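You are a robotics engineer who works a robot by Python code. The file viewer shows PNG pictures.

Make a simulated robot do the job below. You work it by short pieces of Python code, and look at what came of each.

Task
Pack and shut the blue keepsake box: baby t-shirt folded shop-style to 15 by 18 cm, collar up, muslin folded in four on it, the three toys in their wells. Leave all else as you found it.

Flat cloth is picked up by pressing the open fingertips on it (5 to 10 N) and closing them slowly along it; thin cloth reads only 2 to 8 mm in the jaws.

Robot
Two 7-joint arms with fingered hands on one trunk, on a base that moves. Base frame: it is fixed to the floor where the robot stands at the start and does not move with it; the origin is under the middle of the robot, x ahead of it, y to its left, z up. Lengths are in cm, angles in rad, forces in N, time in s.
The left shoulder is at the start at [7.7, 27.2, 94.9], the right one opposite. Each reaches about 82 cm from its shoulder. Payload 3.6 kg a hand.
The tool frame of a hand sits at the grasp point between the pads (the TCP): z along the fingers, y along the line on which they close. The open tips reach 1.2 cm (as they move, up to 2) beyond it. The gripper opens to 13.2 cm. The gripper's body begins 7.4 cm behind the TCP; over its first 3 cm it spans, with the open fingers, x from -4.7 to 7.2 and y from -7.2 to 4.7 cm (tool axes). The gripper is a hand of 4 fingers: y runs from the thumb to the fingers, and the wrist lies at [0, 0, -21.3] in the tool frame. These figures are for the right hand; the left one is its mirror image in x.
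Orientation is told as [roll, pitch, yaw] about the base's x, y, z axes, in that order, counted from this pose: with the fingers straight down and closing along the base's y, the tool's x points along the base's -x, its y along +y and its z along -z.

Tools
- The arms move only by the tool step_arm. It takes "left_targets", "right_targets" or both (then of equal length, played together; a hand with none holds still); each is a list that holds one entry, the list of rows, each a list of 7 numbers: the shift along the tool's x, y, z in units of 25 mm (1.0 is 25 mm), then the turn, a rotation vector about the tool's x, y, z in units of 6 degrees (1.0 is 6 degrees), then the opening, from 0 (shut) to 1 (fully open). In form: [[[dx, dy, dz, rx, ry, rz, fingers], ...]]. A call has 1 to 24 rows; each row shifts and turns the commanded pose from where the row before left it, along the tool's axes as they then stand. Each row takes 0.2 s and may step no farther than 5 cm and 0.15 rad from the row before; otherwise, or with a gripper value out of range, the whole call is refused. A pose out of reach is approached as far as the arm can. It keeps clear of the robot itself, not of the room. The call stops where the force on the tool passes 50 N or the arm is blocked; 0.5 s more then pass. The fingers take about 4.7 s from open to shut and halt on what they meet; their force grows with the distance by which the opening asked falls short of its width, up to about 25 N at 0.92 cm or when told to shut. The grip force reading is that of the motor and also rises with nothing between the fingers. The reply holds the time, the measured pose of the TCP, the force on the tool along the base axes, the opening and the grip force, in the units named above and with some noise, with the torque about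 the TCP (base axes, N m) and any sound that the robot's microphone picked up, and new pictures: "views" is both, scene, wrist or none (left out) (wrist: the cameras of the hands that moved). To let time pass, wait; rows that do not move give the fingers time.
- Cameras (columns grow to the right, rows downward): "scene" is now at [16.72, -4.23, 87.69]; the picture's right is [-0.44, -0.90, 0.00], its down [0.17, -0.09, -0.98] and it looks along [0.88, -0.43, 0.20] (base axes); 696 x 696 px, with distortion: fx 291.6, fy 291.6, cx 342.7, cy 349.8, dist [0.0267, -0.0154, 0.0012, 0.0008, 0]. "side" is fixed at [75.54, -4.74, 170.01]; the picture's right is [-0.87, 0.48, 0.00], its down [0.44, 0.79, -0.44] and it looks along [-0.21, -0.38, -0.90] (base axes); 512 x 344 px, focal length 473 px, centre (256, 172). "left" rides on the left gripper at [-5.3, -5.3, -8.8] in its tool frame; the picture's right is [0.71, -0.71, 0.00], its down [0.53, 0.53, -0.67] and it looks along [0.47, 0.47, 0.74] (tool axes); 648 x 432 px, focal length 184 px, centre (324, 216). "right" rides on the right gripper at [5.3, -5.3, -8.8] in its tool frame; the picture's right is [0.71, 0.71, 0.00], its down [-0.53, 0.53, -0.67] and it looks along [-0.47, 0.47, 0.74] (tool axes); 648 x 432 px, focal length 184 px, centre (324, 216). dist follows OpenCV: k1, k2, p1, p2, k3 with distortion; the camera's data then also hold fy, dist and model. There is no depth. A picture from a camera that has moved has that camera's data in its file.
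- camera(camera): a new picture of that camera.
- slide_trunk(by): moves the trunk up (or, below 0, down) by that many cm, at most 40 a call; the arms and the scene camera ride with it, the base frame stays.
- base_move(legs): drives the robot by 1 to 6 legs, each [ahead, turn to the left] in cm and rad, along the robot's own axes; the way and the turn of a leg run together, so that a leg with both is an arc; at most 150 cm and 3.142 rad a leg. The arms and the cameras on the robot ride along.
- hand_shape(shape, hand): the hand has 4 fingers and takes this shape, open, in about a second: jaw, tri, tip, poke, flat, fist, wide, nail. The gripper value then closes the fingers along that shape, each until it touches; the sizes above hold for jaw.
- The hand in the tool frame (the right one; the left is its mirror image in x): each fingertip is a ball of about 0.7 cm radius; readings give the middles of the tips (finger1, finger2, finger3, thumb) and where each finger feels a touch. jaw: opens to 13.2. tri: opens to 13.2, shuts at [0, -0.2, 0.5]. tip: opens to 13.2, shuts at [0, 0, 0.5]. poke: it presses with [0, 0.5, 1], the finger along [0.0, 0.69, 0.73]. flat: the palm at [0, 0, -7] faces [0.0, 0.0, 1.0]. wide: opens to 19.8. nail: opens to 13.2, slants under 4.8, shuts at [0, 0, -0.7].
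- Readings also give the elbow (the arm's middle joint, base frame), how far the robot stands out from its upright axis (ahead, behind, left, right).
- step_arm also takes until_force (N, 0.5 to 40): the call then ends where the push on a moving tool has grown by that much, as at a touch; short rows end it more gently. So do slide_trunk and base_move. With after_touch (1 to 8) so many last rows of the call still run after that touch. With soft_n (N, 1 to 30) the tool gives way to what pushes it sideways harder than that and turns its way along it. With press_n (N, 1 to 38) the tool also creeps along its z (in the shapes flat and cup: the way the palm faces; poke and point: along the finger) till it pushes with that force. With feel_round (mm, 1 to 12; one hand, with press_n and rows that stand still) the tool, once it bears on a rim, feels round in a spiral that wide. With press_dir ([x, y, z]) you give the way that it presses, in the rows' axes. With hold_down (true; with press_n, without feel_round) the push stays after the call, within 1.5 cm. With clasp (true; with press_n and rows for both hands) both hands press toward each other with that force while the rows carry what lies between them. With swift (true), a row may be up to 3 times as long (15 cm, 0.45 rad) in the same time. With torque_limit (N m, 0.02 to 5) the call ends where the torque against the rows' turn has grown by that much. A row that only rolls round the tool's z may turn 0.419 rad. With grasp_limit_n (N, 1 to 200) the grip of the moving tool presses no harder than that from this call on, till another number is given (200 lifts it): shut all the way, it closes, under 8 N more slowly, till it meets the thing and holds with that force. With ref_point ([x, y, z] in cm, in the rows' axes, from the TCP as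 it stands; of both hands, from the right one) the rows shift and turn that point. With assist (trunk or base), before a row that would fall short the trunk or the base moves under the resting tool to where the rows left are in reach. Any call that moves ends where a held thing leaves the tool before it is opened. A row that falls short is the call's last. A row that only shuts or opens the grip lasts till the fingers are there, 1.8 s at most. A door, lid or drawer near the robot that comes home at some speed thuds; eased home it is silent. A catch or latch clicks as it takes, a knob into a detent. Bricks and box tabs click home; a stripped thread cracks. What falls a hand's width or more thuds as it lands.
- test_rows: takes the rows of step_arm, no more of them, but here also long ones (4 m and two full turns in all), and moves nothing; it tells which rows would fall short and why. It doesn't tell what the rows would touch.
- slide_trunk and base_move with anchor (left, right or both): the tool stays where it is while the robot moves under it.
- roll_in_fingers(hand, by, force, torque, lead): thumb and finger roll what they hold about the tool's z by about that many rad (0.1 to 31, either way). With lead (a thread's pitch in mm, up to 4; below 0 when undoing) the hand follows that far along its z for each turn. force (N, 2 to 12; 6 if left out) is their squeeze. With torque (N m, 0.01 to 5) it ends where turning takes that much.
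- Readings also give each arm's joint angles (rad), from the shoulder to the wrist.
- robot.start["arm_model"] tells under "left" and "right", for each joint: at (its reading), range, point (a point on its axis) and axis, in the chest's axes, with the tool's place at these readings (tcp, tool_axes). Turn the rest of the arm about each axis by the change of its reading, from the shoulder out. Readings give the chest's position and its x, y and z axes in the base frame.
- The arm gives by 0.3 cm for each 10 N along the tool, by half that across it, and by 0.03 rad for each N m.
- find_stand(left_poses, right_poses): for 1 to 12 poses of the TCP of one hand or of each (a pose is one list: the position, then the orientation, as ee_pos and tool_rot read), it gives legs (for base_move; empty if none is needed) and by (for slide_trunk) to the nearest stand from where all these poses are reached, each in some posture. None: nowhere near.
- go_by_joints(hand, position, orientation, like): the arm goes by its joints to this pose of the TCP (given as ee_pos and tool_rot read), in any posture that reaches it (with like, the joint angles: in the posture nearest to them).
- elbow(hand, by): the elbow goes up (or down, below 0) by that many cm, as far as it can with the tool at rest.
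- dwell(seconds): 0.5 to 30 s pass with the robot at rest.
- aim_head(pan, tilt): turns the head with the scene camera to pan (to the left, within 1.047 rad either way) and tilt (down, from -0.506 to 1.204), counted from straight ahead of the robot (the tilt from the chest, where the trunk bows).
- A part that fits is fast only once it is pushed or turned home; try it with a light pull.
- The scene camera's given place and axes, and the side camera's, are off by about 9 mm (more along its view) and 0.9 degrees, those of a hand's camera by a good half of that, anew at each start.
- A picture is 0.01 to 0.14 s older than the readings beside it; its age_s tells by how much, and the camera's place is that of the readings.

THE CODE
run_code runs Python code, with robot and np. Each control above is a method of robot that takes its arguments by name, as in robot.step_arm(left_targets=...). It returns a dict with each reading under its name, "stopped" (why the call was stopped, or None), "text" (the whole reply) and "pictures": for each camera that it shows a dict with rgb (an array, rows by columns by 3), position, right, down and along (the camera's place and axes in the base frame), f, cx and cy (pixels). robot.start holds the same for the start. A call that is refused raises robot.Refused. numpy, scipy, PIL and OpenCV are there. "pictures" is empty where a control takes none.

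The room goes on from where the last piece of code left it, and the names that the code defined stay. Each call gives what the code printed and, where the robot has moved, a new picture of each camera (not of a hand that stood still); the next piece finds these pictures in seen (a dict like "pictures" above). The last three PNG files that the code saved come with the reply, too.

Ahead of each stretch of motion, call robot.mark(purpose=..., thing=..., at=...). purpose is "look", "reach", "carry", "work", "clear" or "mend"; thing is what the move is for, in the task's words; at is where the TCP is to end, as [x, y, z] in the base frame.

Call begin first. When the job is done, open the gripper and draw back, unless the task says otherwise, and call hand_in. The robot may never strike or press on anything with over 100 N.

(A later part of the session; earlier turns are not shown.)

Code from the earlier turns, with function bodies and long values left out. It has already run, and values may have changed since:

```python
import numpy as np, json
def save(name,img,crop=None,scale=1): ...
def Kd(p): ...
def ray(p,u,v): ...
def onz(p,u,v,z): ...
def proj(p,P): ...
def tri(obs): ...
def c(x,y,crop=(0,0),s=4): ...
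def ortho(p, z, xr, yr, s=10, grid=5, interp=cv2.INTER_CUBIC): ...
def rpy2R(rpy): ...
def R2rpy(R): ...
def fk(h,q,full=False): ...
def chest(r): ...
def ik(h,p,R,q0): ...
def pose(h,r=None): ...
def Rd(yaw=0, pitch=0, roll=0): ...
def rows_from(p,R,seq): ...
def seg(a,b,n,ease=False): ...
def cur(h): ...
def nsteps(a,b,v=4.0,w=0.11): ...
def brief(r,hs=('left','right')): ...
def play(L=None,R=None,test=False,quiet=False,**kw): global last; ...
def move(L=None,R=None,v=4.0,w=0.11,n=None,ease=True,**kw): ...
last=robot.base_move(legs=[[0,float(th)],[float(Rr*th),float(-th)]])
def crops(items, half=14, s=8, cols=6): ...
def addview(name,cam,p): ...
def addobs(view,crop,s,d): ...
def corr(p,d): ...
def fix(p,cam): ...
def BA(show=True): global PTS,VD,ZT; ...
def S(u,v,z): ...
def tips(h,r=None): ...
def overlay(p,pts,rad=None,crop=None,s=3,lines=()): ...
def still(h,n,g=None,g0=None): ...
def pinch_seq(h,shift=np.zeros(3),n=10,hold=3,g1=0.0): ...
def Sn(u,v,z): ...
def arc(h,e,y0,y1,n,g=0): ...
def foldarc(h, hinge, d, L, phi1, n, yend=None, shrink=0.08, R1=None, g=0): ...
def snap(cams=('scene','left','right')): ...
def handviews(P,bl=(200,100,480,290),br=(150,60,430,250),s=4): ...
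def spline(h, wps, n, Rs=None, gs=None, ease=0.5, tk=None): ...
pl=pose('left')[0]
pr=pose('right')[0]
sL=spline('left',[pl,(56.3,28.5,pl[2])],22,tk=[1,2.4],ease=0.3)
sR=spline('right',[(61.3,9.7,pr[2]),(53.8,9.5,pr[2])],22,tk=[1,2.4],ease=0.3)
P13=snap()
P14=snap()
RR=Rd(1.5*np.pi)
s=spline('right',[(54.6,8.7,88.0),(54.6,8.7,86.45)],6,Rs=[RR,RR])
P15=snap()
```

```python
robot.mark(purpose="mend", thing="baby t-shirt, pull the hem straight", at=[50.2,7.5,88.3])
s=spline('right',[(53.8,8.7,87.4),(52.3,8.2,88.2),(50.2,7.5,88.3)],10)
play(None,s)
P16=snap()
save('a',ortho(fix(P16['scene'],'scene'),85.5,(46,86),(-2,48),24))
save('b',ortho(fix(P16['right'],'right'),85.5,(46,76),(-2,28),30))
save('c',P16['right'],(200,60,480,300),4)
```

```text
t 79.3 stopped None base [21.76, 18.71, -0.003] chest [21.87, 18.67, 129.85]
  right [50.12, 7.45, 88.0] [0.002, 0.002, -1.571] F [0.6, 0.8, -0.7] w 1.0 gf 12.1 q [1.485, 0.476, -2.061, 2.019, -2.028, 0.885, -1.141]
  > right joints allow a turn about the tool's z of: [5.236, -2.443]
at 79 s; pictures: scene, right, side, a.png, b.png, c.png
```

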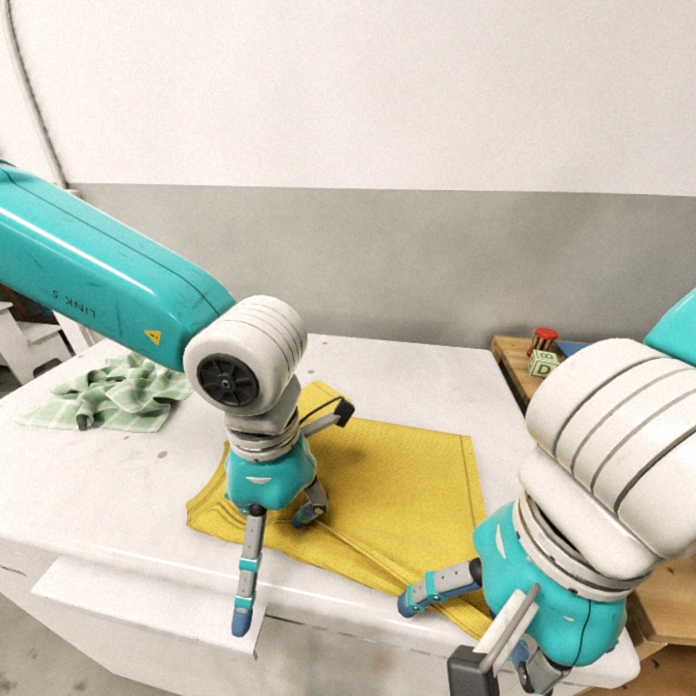

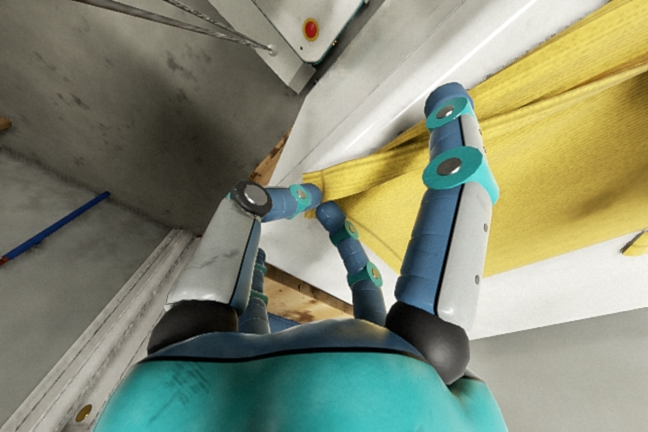

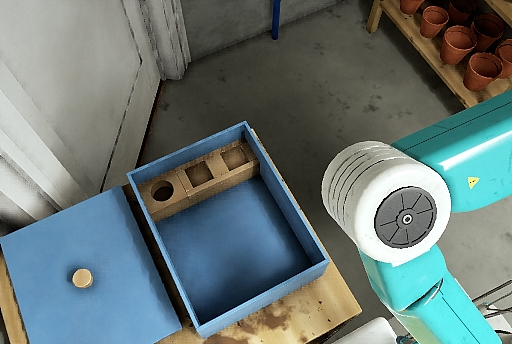

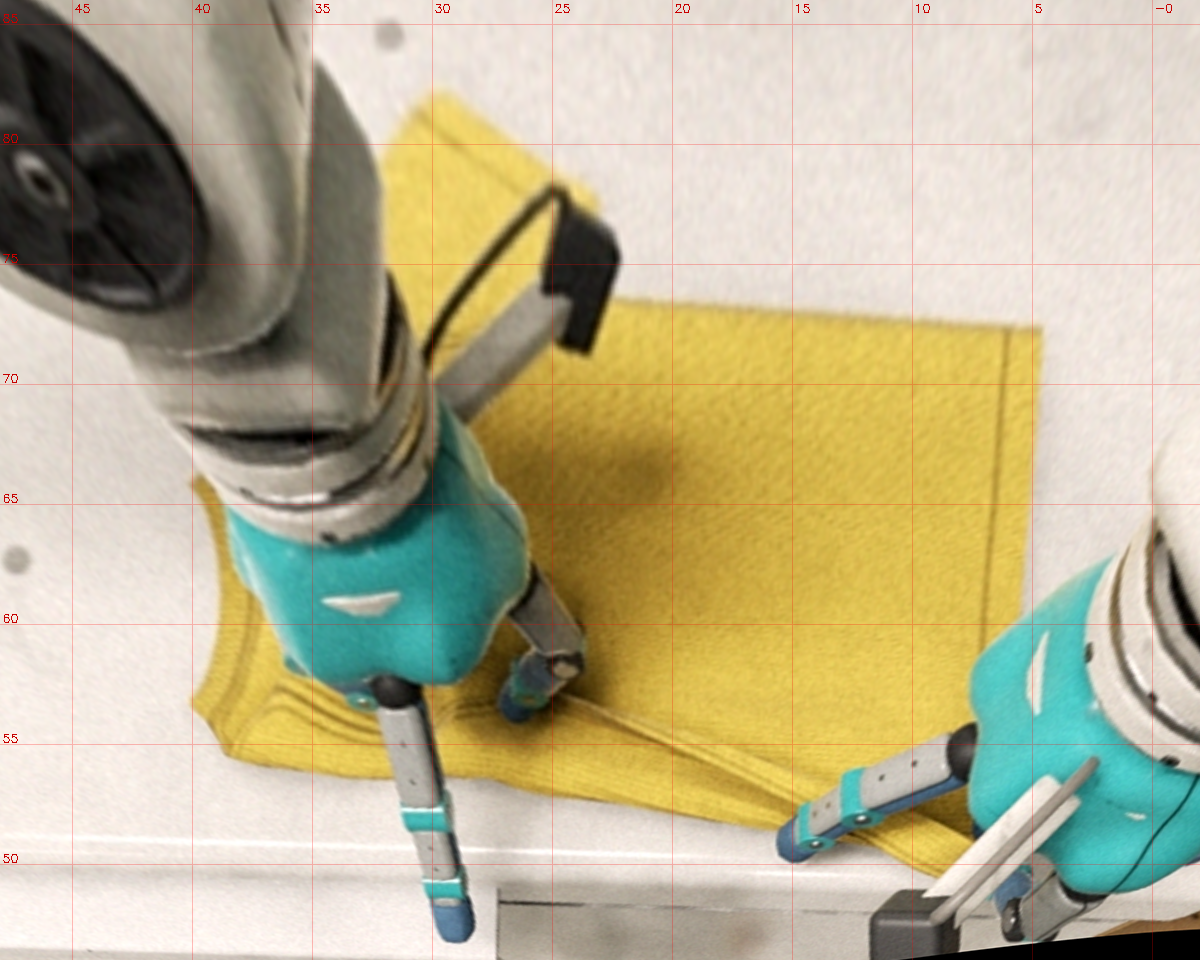

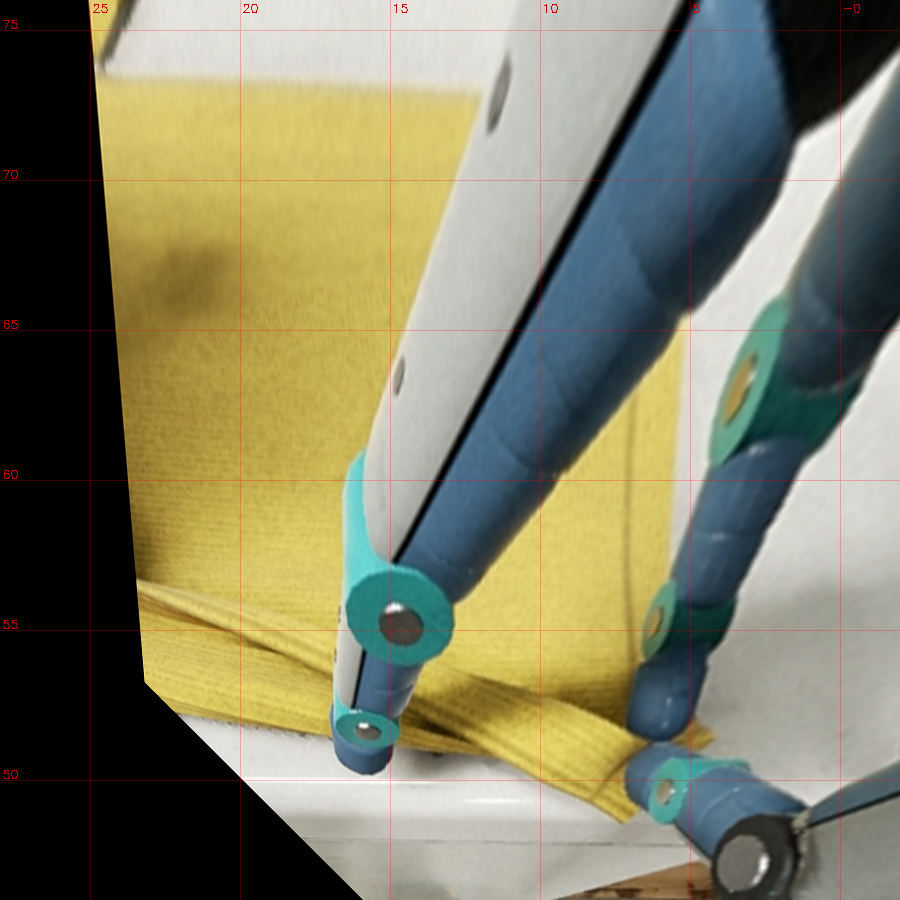

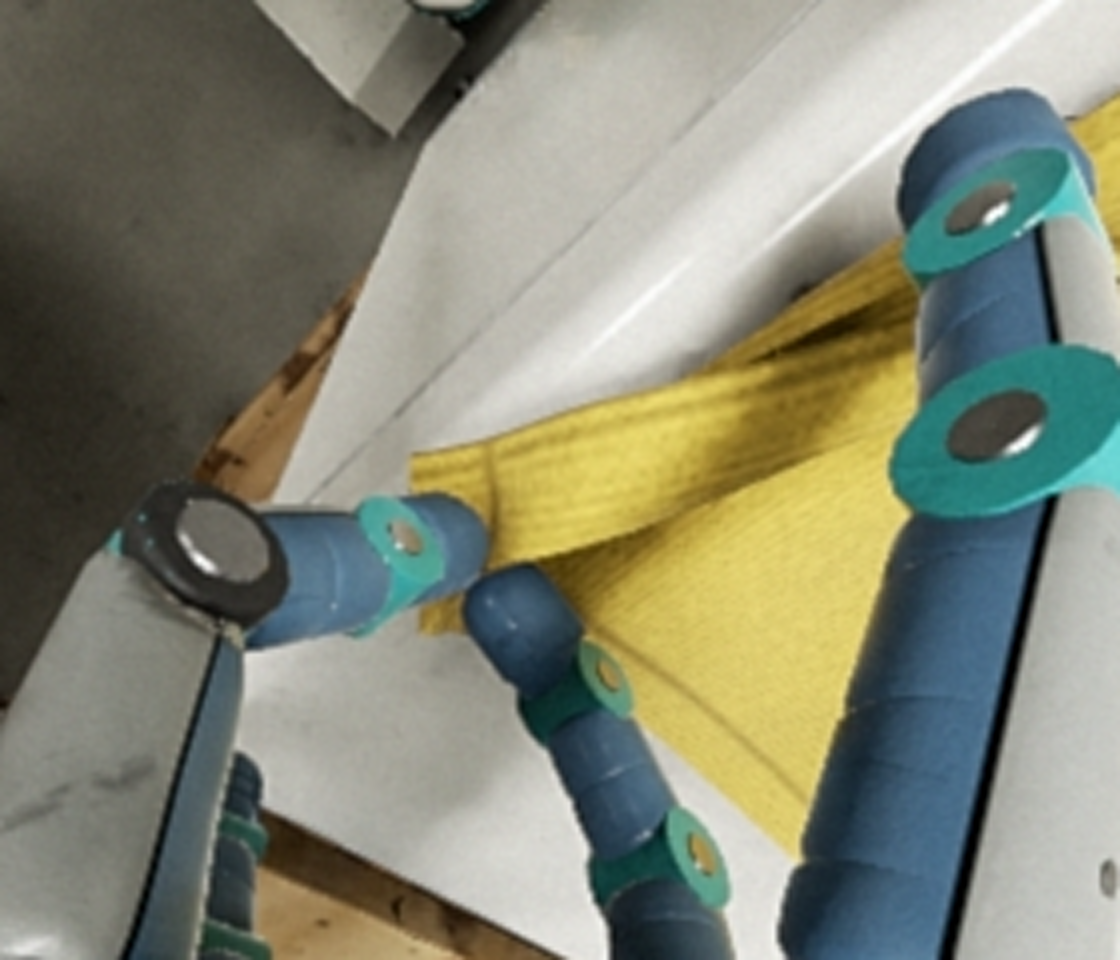

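```python
robot.mark(purpose="work", thing="baby t-shirt, fold the near hem corner in", at=[53.5,7.5,87.8])
s=spline('right',[(51.6,7.5,88.4),(53.5,7.5,87.8)],12,Rs=[Rd(1.5*np.pi,0.35),Rd(1.5*np.pi,0.72)])
t=play(None,s,test=True)
if 'every row is in reach' in t['text']: play(None,s)
P17=snap()
save('a',ortho(fix(P17['scene'],'scene'),85.5,(46,86),(-2,48),24))
save('b',P17['scene'],(300,480,560,660),5)
save('c',P17['right'],(200,60,480,300),4)
```

```text
every row is in reach
right fingertips at the last pose, as now bent (base frame): [[53.2, 15.1, 87.5], [53.7, 7.5, 87.3], [53.2, -0.1, 87.5], [52.7, 7.5, 88.1]]
t 82.2 stopped None base [21.76, 18.71, -0.003] chest [21.88, 18.66, 129.94]
  right [53.54, 7.44, 87.85] [-0.724, 0.0, -1.569] F [-0.9, -1.7, 0.1] w 1.0 gf 12.0 q [1.257, 0.379, -1.82, 1.197, -0.988, 1.353, -2.304]
  > right joints allow a turn about the tool's z of: [5.76, -0.698]
at 82 s; pictures: scene, right, side, a.png, b.png, c.png
```

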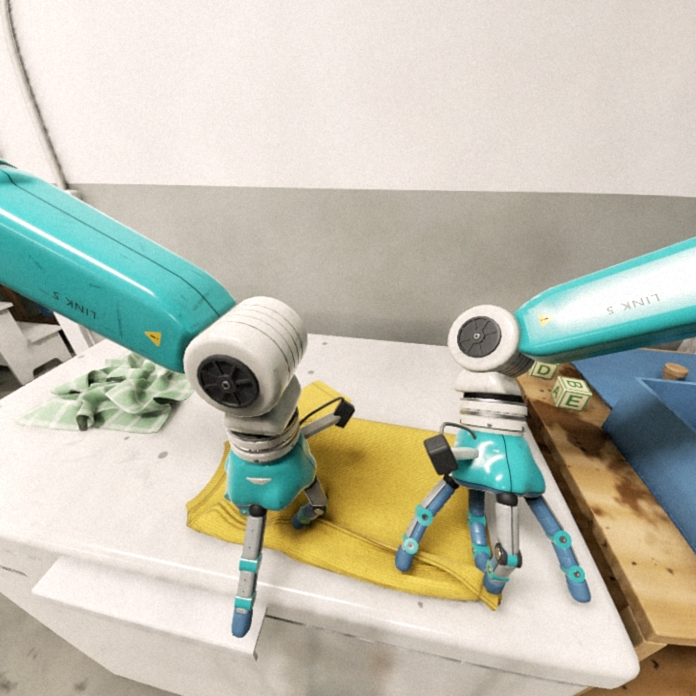

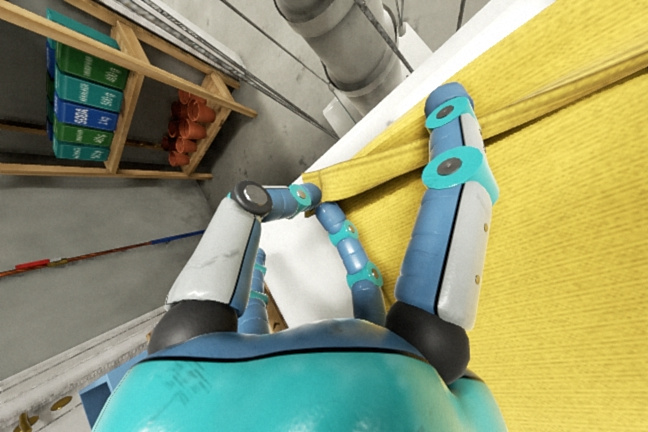

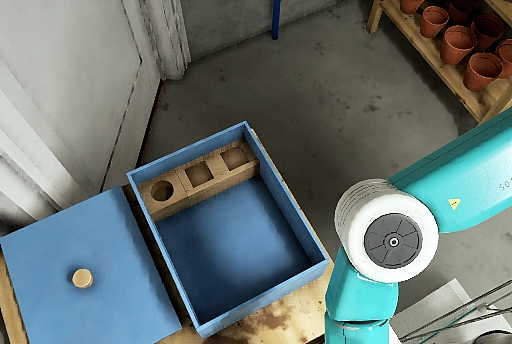

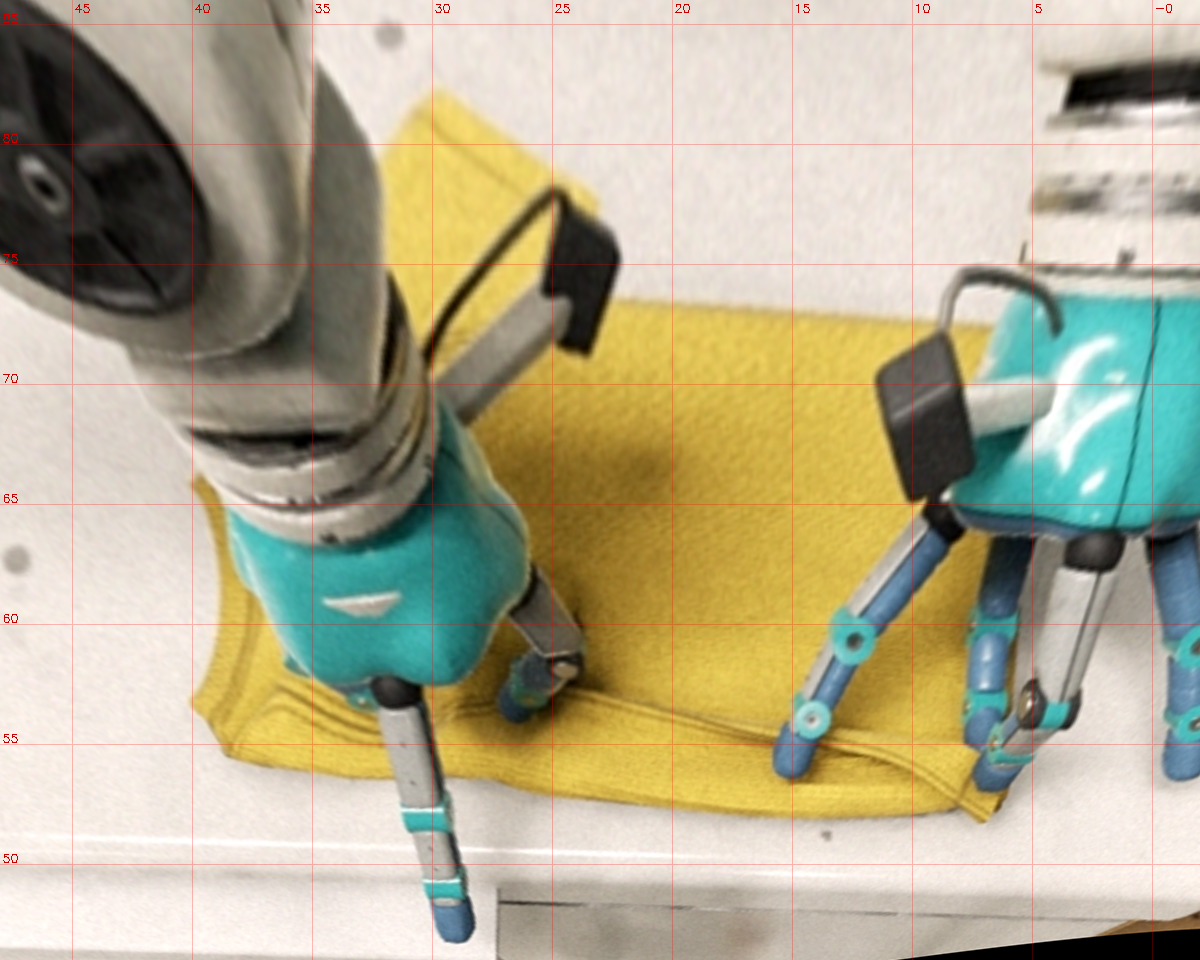

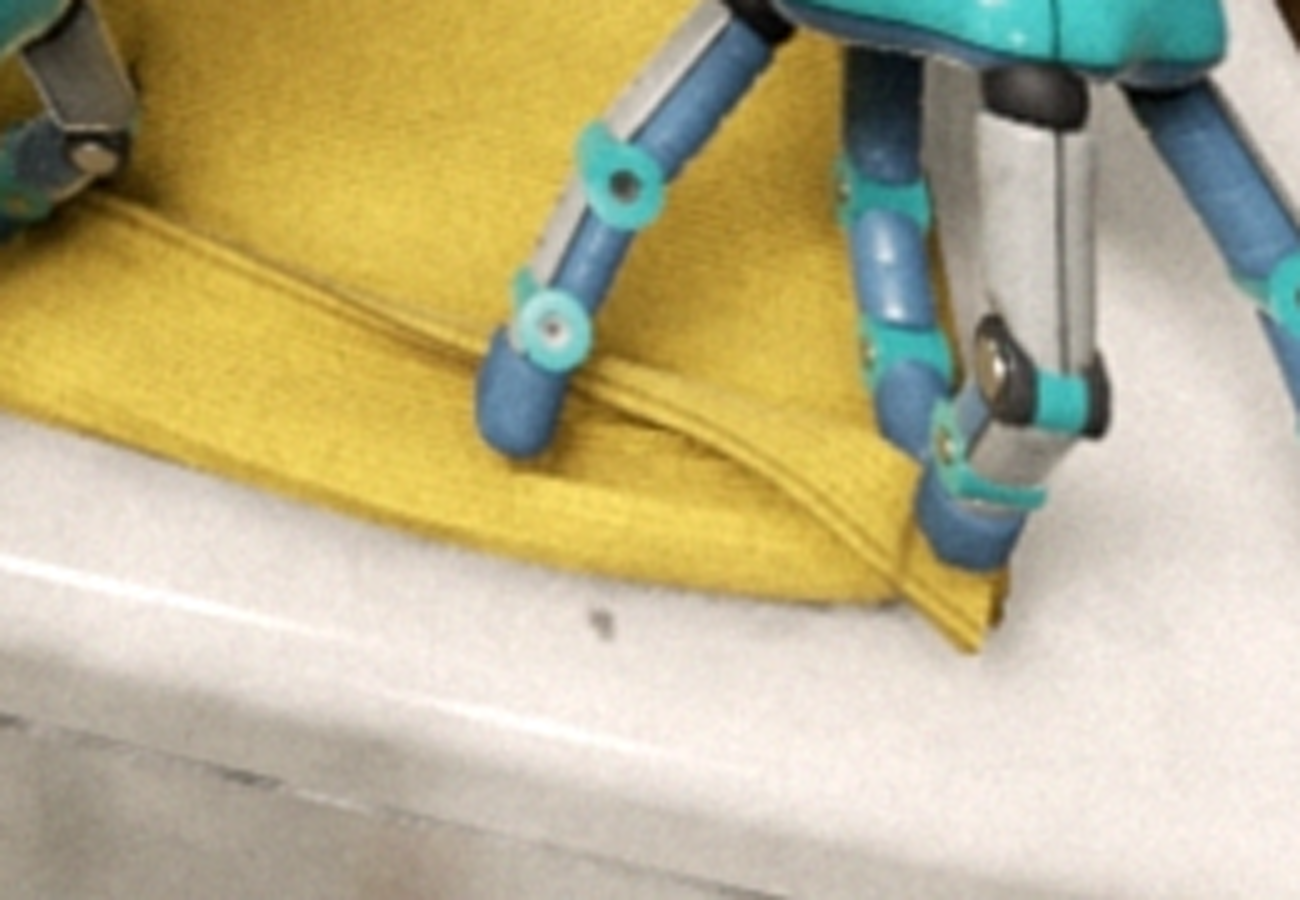

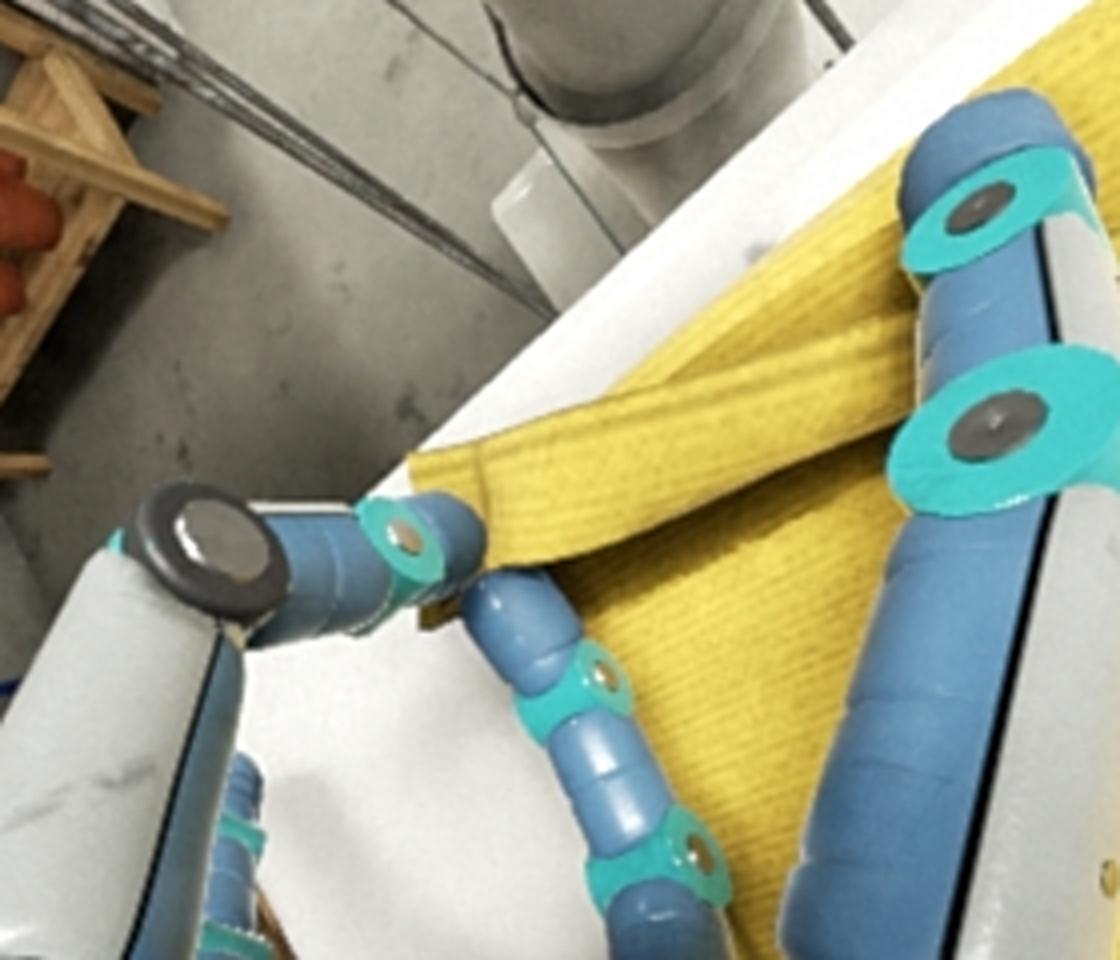

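```python
robot.mark(purpose="clear", thing="baby t-shirt, let the hem corner go", at=[55.3,7.5,88.2])
s=spline('right',[(53.9,7.5,87.9),(54.4,7.5,88.1),(55.3,7.5,88.2)],6,gs=[0.06,0.13,0.13],tk=[1,2,3],ease=0)
play(None,s)
P18=snap()
save('b',P18['scene'],(300,480,560,660),5)
save('c',P18['right'],(200,60,480,300),4)
```

```text
t 83.8 stopped None base [21.76, 18.71, -0.003] chest [21.89, 18.66, 129.94]
  right [55.25, 7.55, 88.26] [-0.726, 0.0, -1.569] F [-1.2, -1.7, 0.2] w 1.92 gf 0.0 q [1.26, 0.353, -1.805, 1.11, -0.976, 1.403, -2.347]
  > right joints allow a turn about the tool's z of: [5.76, -0.698]
at 84 s; pictures: scene, right, side, b.png, c.png
```

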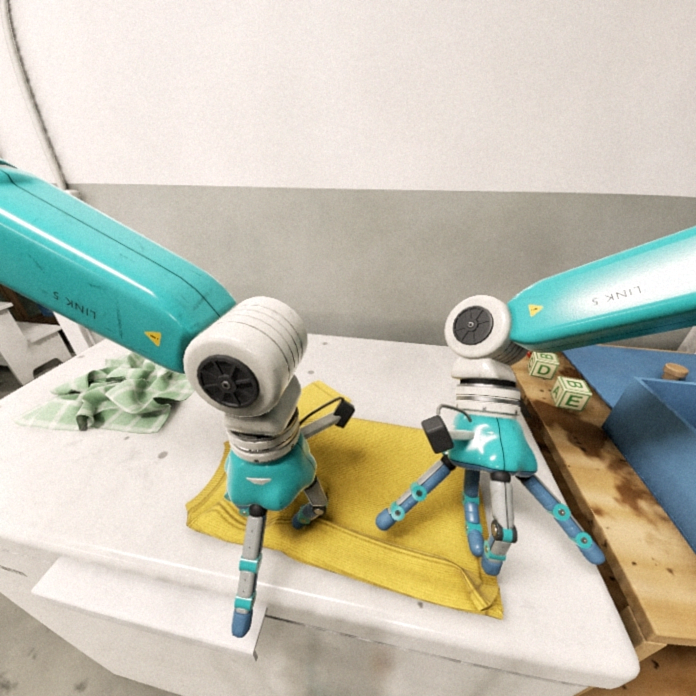

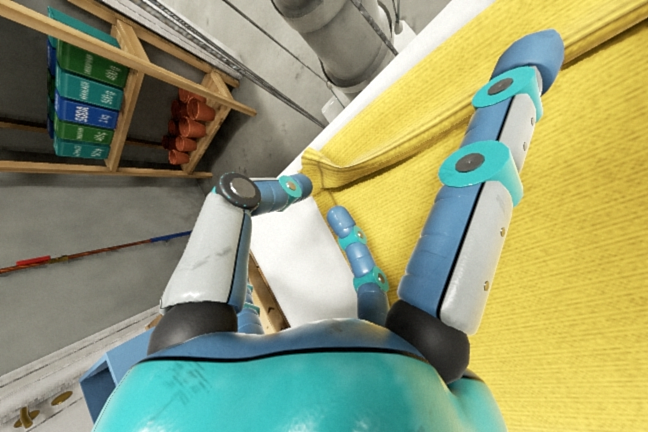

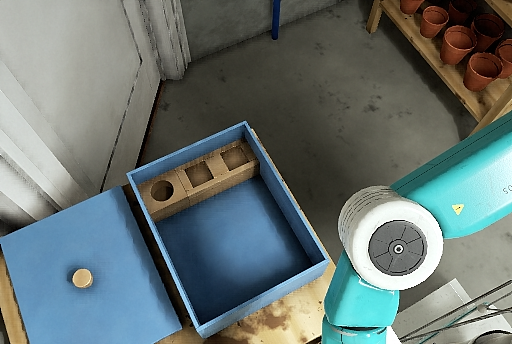

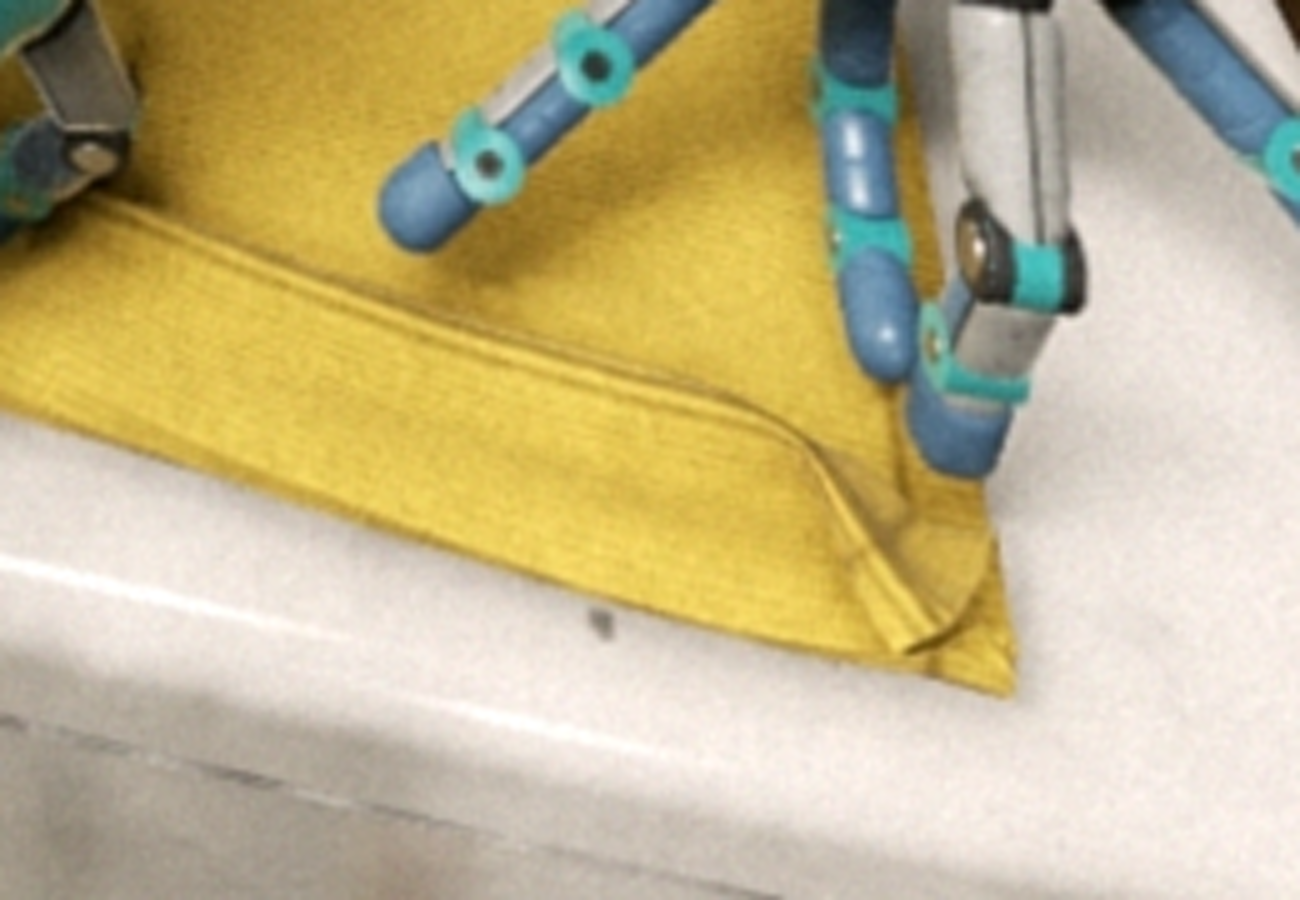

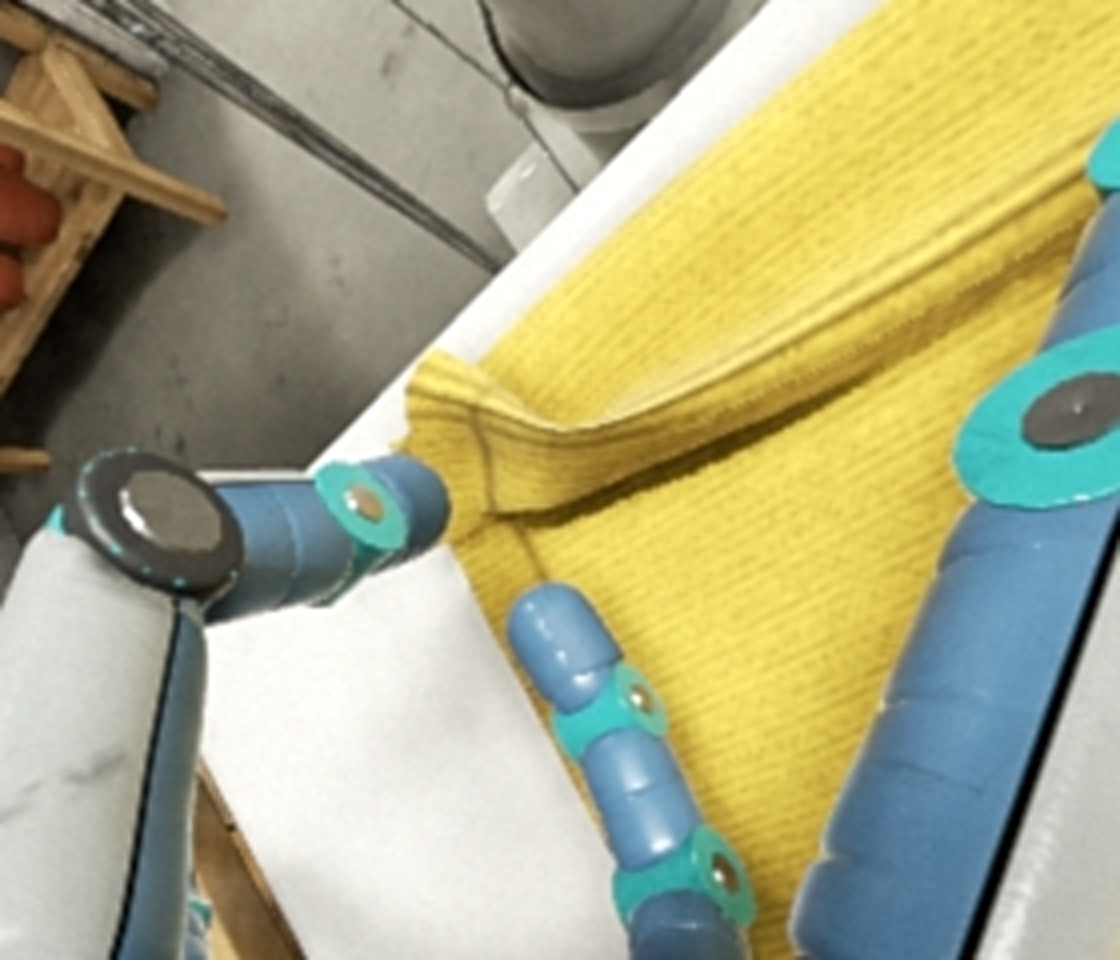

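```python
print(tri([(fix(P18['scene'],'scene'),*c(905,652,(300,480),5)),(fix(P18['right'],'right'),*c(437,352,(200,60),4))]))
robot.mark(purpose="work", thing="baby t-shirt, smooth the near hem corner", at=[59.8,7.3,87.2])
RR=Rd(1.5*np.pi)
s=spline('right',[(53.8,7.5,89.8),(52.3,7.6,89.2),(52.2,7.6,87.5),(55.5,7.5,87.35),(59.8,7.1,87.2)],22,Rs=[Rd(1.5*np.pi,0.35),RR,RR,RR,RR],gs=[.2,.25,.25,.25,.25],tk=[1,2,2.7,4,5.5],ease=0.15)
play(None,s)
P19=snap()
save('a',ortho(fix(P19['scene'],'scene'),85.5,(46,86),(-2,48),24))
save('c',P19['right'],(200,60,480,300),4)
```

```text
(array([51.12,  8.61, 86.84]), [0.05, 0.05])
t 88.4 stopped None base [21.76, 18.71, -0.003] chest [21.91, 18.65, 129.84]
  right [59.76, 7.05, 87.19] [0.005, -0.002, -1.569] F [-0.1, -0.2, -0.4] w 3.42 gf 0.1 q [1.539, 0.456, -2.105, 1.693, -1.693, 0.744, -1.562]
  > right joints allow a turn about the tool's z of: [4.712, -1.396]
at 88 s; pictures: scene, right, side, a.png, c.png
```

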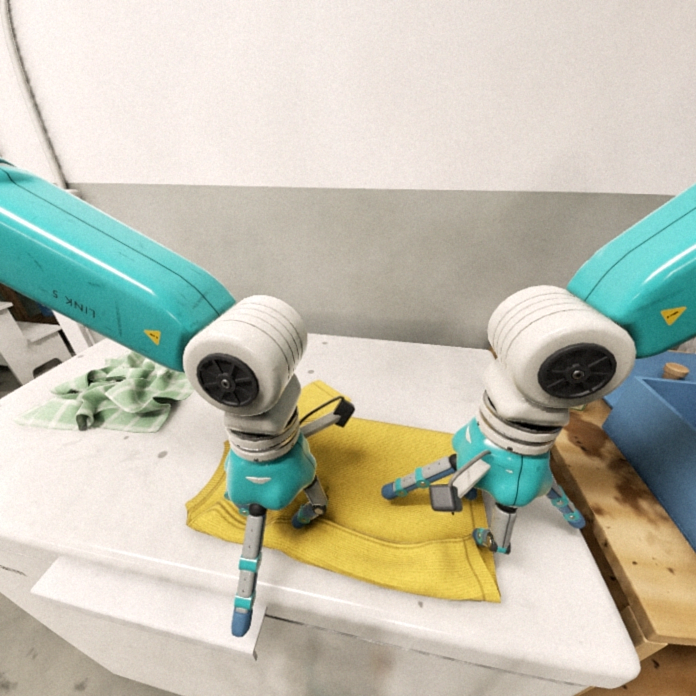

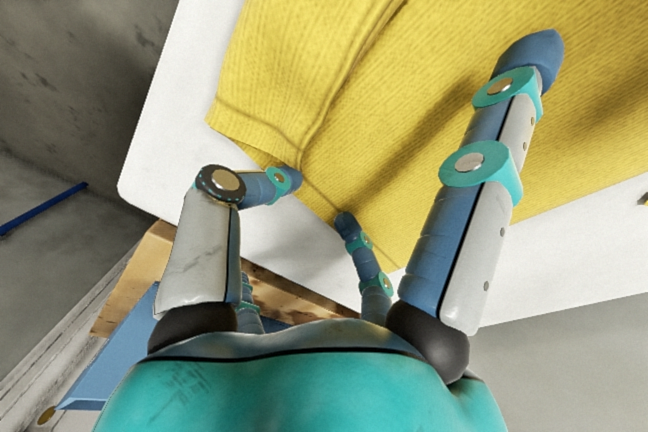

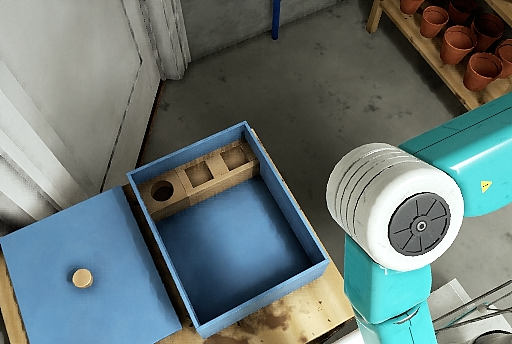

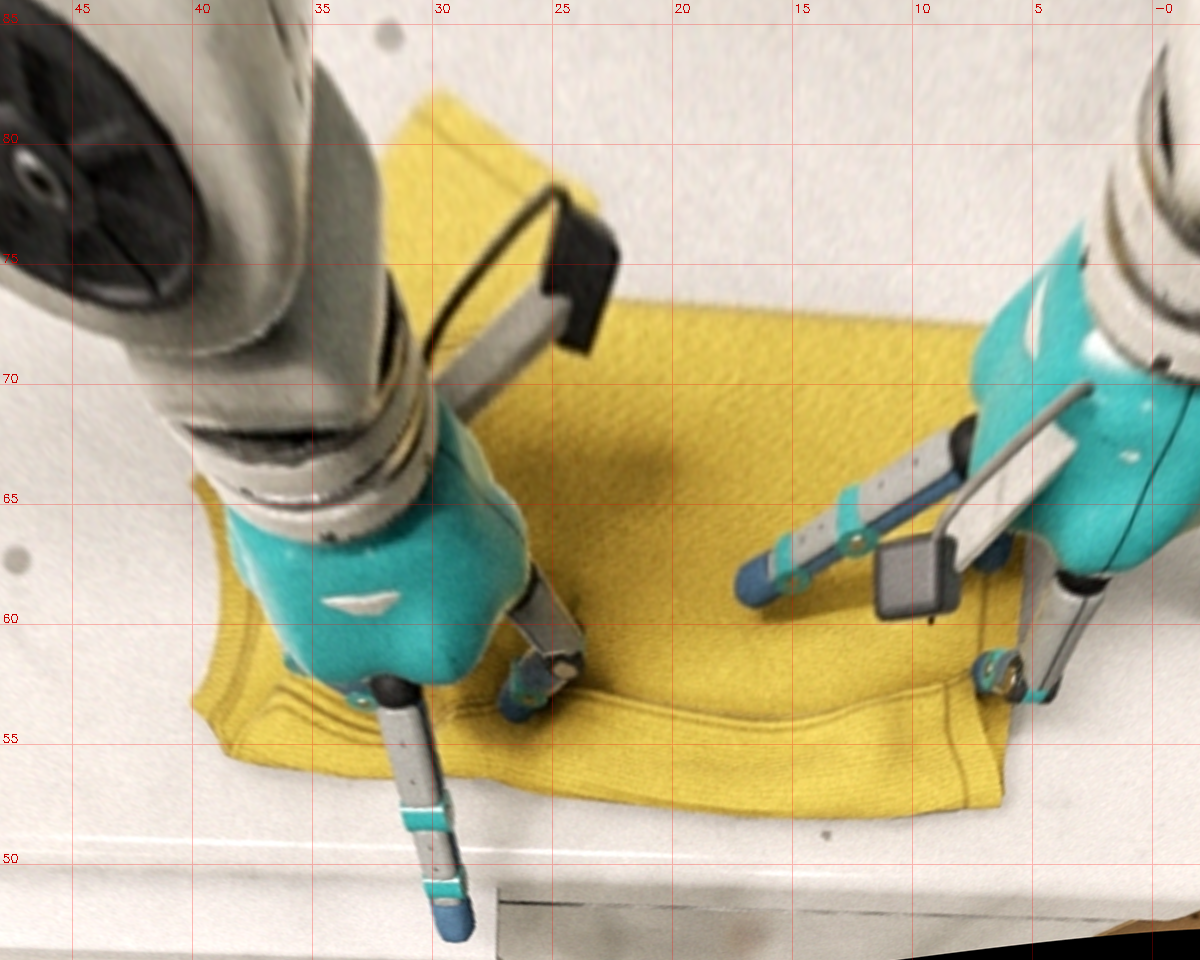

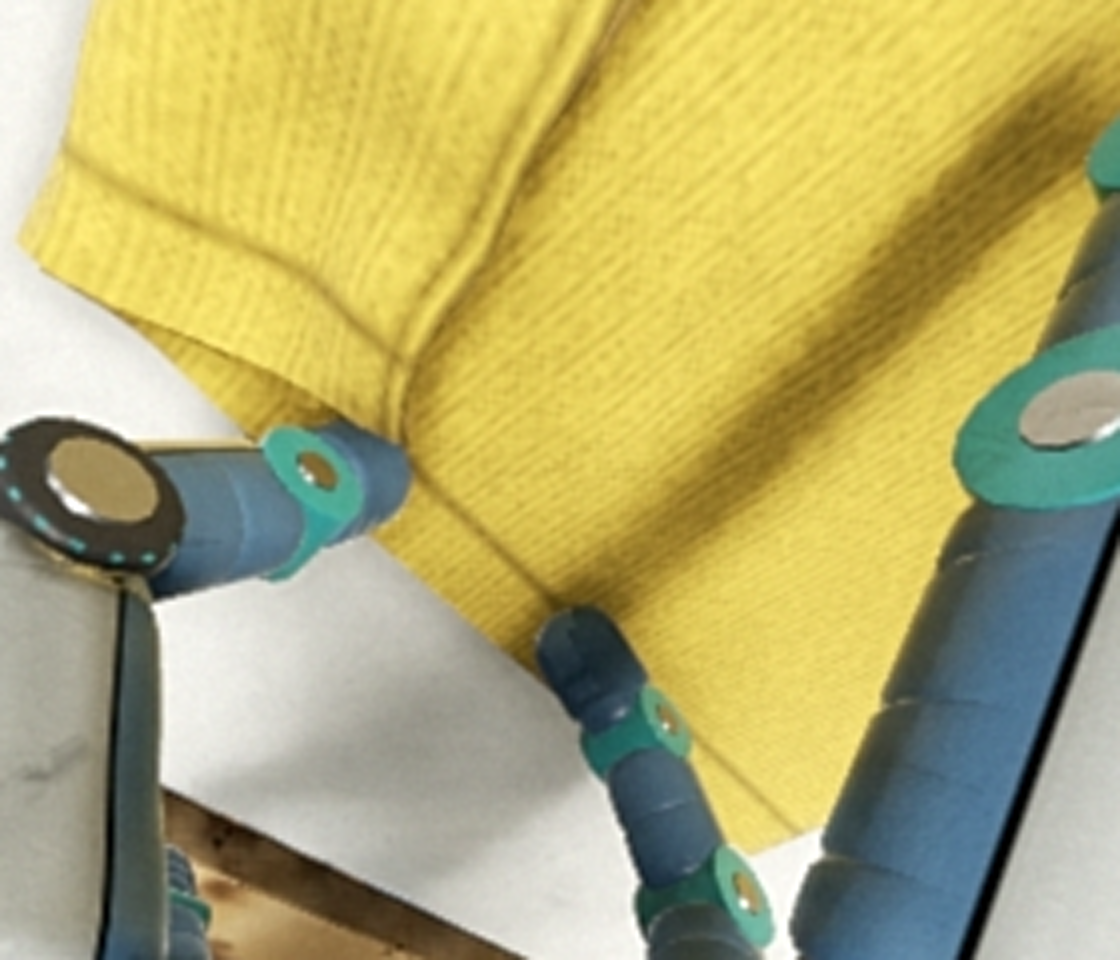

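```python
psi=np.pi/2-0.05
gL=np.array([79.7,29.4,99.0]); gR=np.array([70.7,6.1,99.0])
robot.mark(purpose="reach", thing="baby t-shirt, far sleeve and hem corner", at=[79.7,29.4,88])
tk=[0.5,1.8,3.2]
sL=spline('left',[(56.6,28.6,89.5),(66,29,96.5),gL],24,Rs=[Rd(0.12),Rd(0.85),Rd(psi)],gs=[.28,.2,.135],tk=tk,ease=0.0)
sR=spline('right',[(60.2,7.0,90.5),(65,6.5,96.5),gR],24,Rs=[Rd(1.5*np.pi-0.4),Rd(np.pi-0.13),Rd(psi)],gs=[.25,.2,.135],tk=tk,ease=0.0)
print(max(np.linalg.norm(np.array(x[3:6]))*np.radians(6) for x in rows_from(*pose('right'),sR)))
t=play(sL,sR,test=True)
if 'every row is in reach' in t['text']:
    play(sL,sR)
    P20=snap()
    save('a',ortho(fix(P20['scene'],'scene'),85.4,(46,86),(-2,48),24))
    save('b',ortho(fix(P20['left'],'left'),85.3,(58,88),(14,44),28))
    save('c',ortho(fix(P20['right'],'right'),85.3,(50,80),(-4,26),28))
```

```text
0.14198060255189532
every row is in reach
left fingertips at the last pose, as now bent (base frame): [[80.1, 38.4, 99.5], [77.5, 29.5, 98.4], [79.2, 20.0, 99.7], [81.8, 29.2, 98.5]]
right fingertips at the last pose, as now bent (base frame): [[70.2, -3.5, 99.8], [68.4, 6.2, 98.5], [71.2, 15.7, 99.9], [73.0, 6.0, 98.5]]
t 93.8 stopped None base [21.76, 18.71, -0.003] chest [21.91, 18.71, 129.78]
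  left [79.69, 29.41, 98.99] [-0.002, 0.0, 1.517] F [-0.2, 0.0, -0.1] w 1.76 gf 0.0 q [1.41, 0.349, -1.426, 0.824, -1.566, 1.351, 0.691]
  right [70.78, 6.12, 98.97] [0.0, -0.006, 1.518] F [-0.1, -0.1, -0.5] w 1.72 gf 0.0 q [1.74, 0.543, -2.04, 1.447, -1.175, 0.904, 1.08]
  > left joints allow a turn about the tool's z of: [3.665, -2.269]
  > right joints allow a turn about the tool's z of: [2.269, -4.014]
at 94 s; pictures: scene, right, left, side, a.png, b.png, c.png
```

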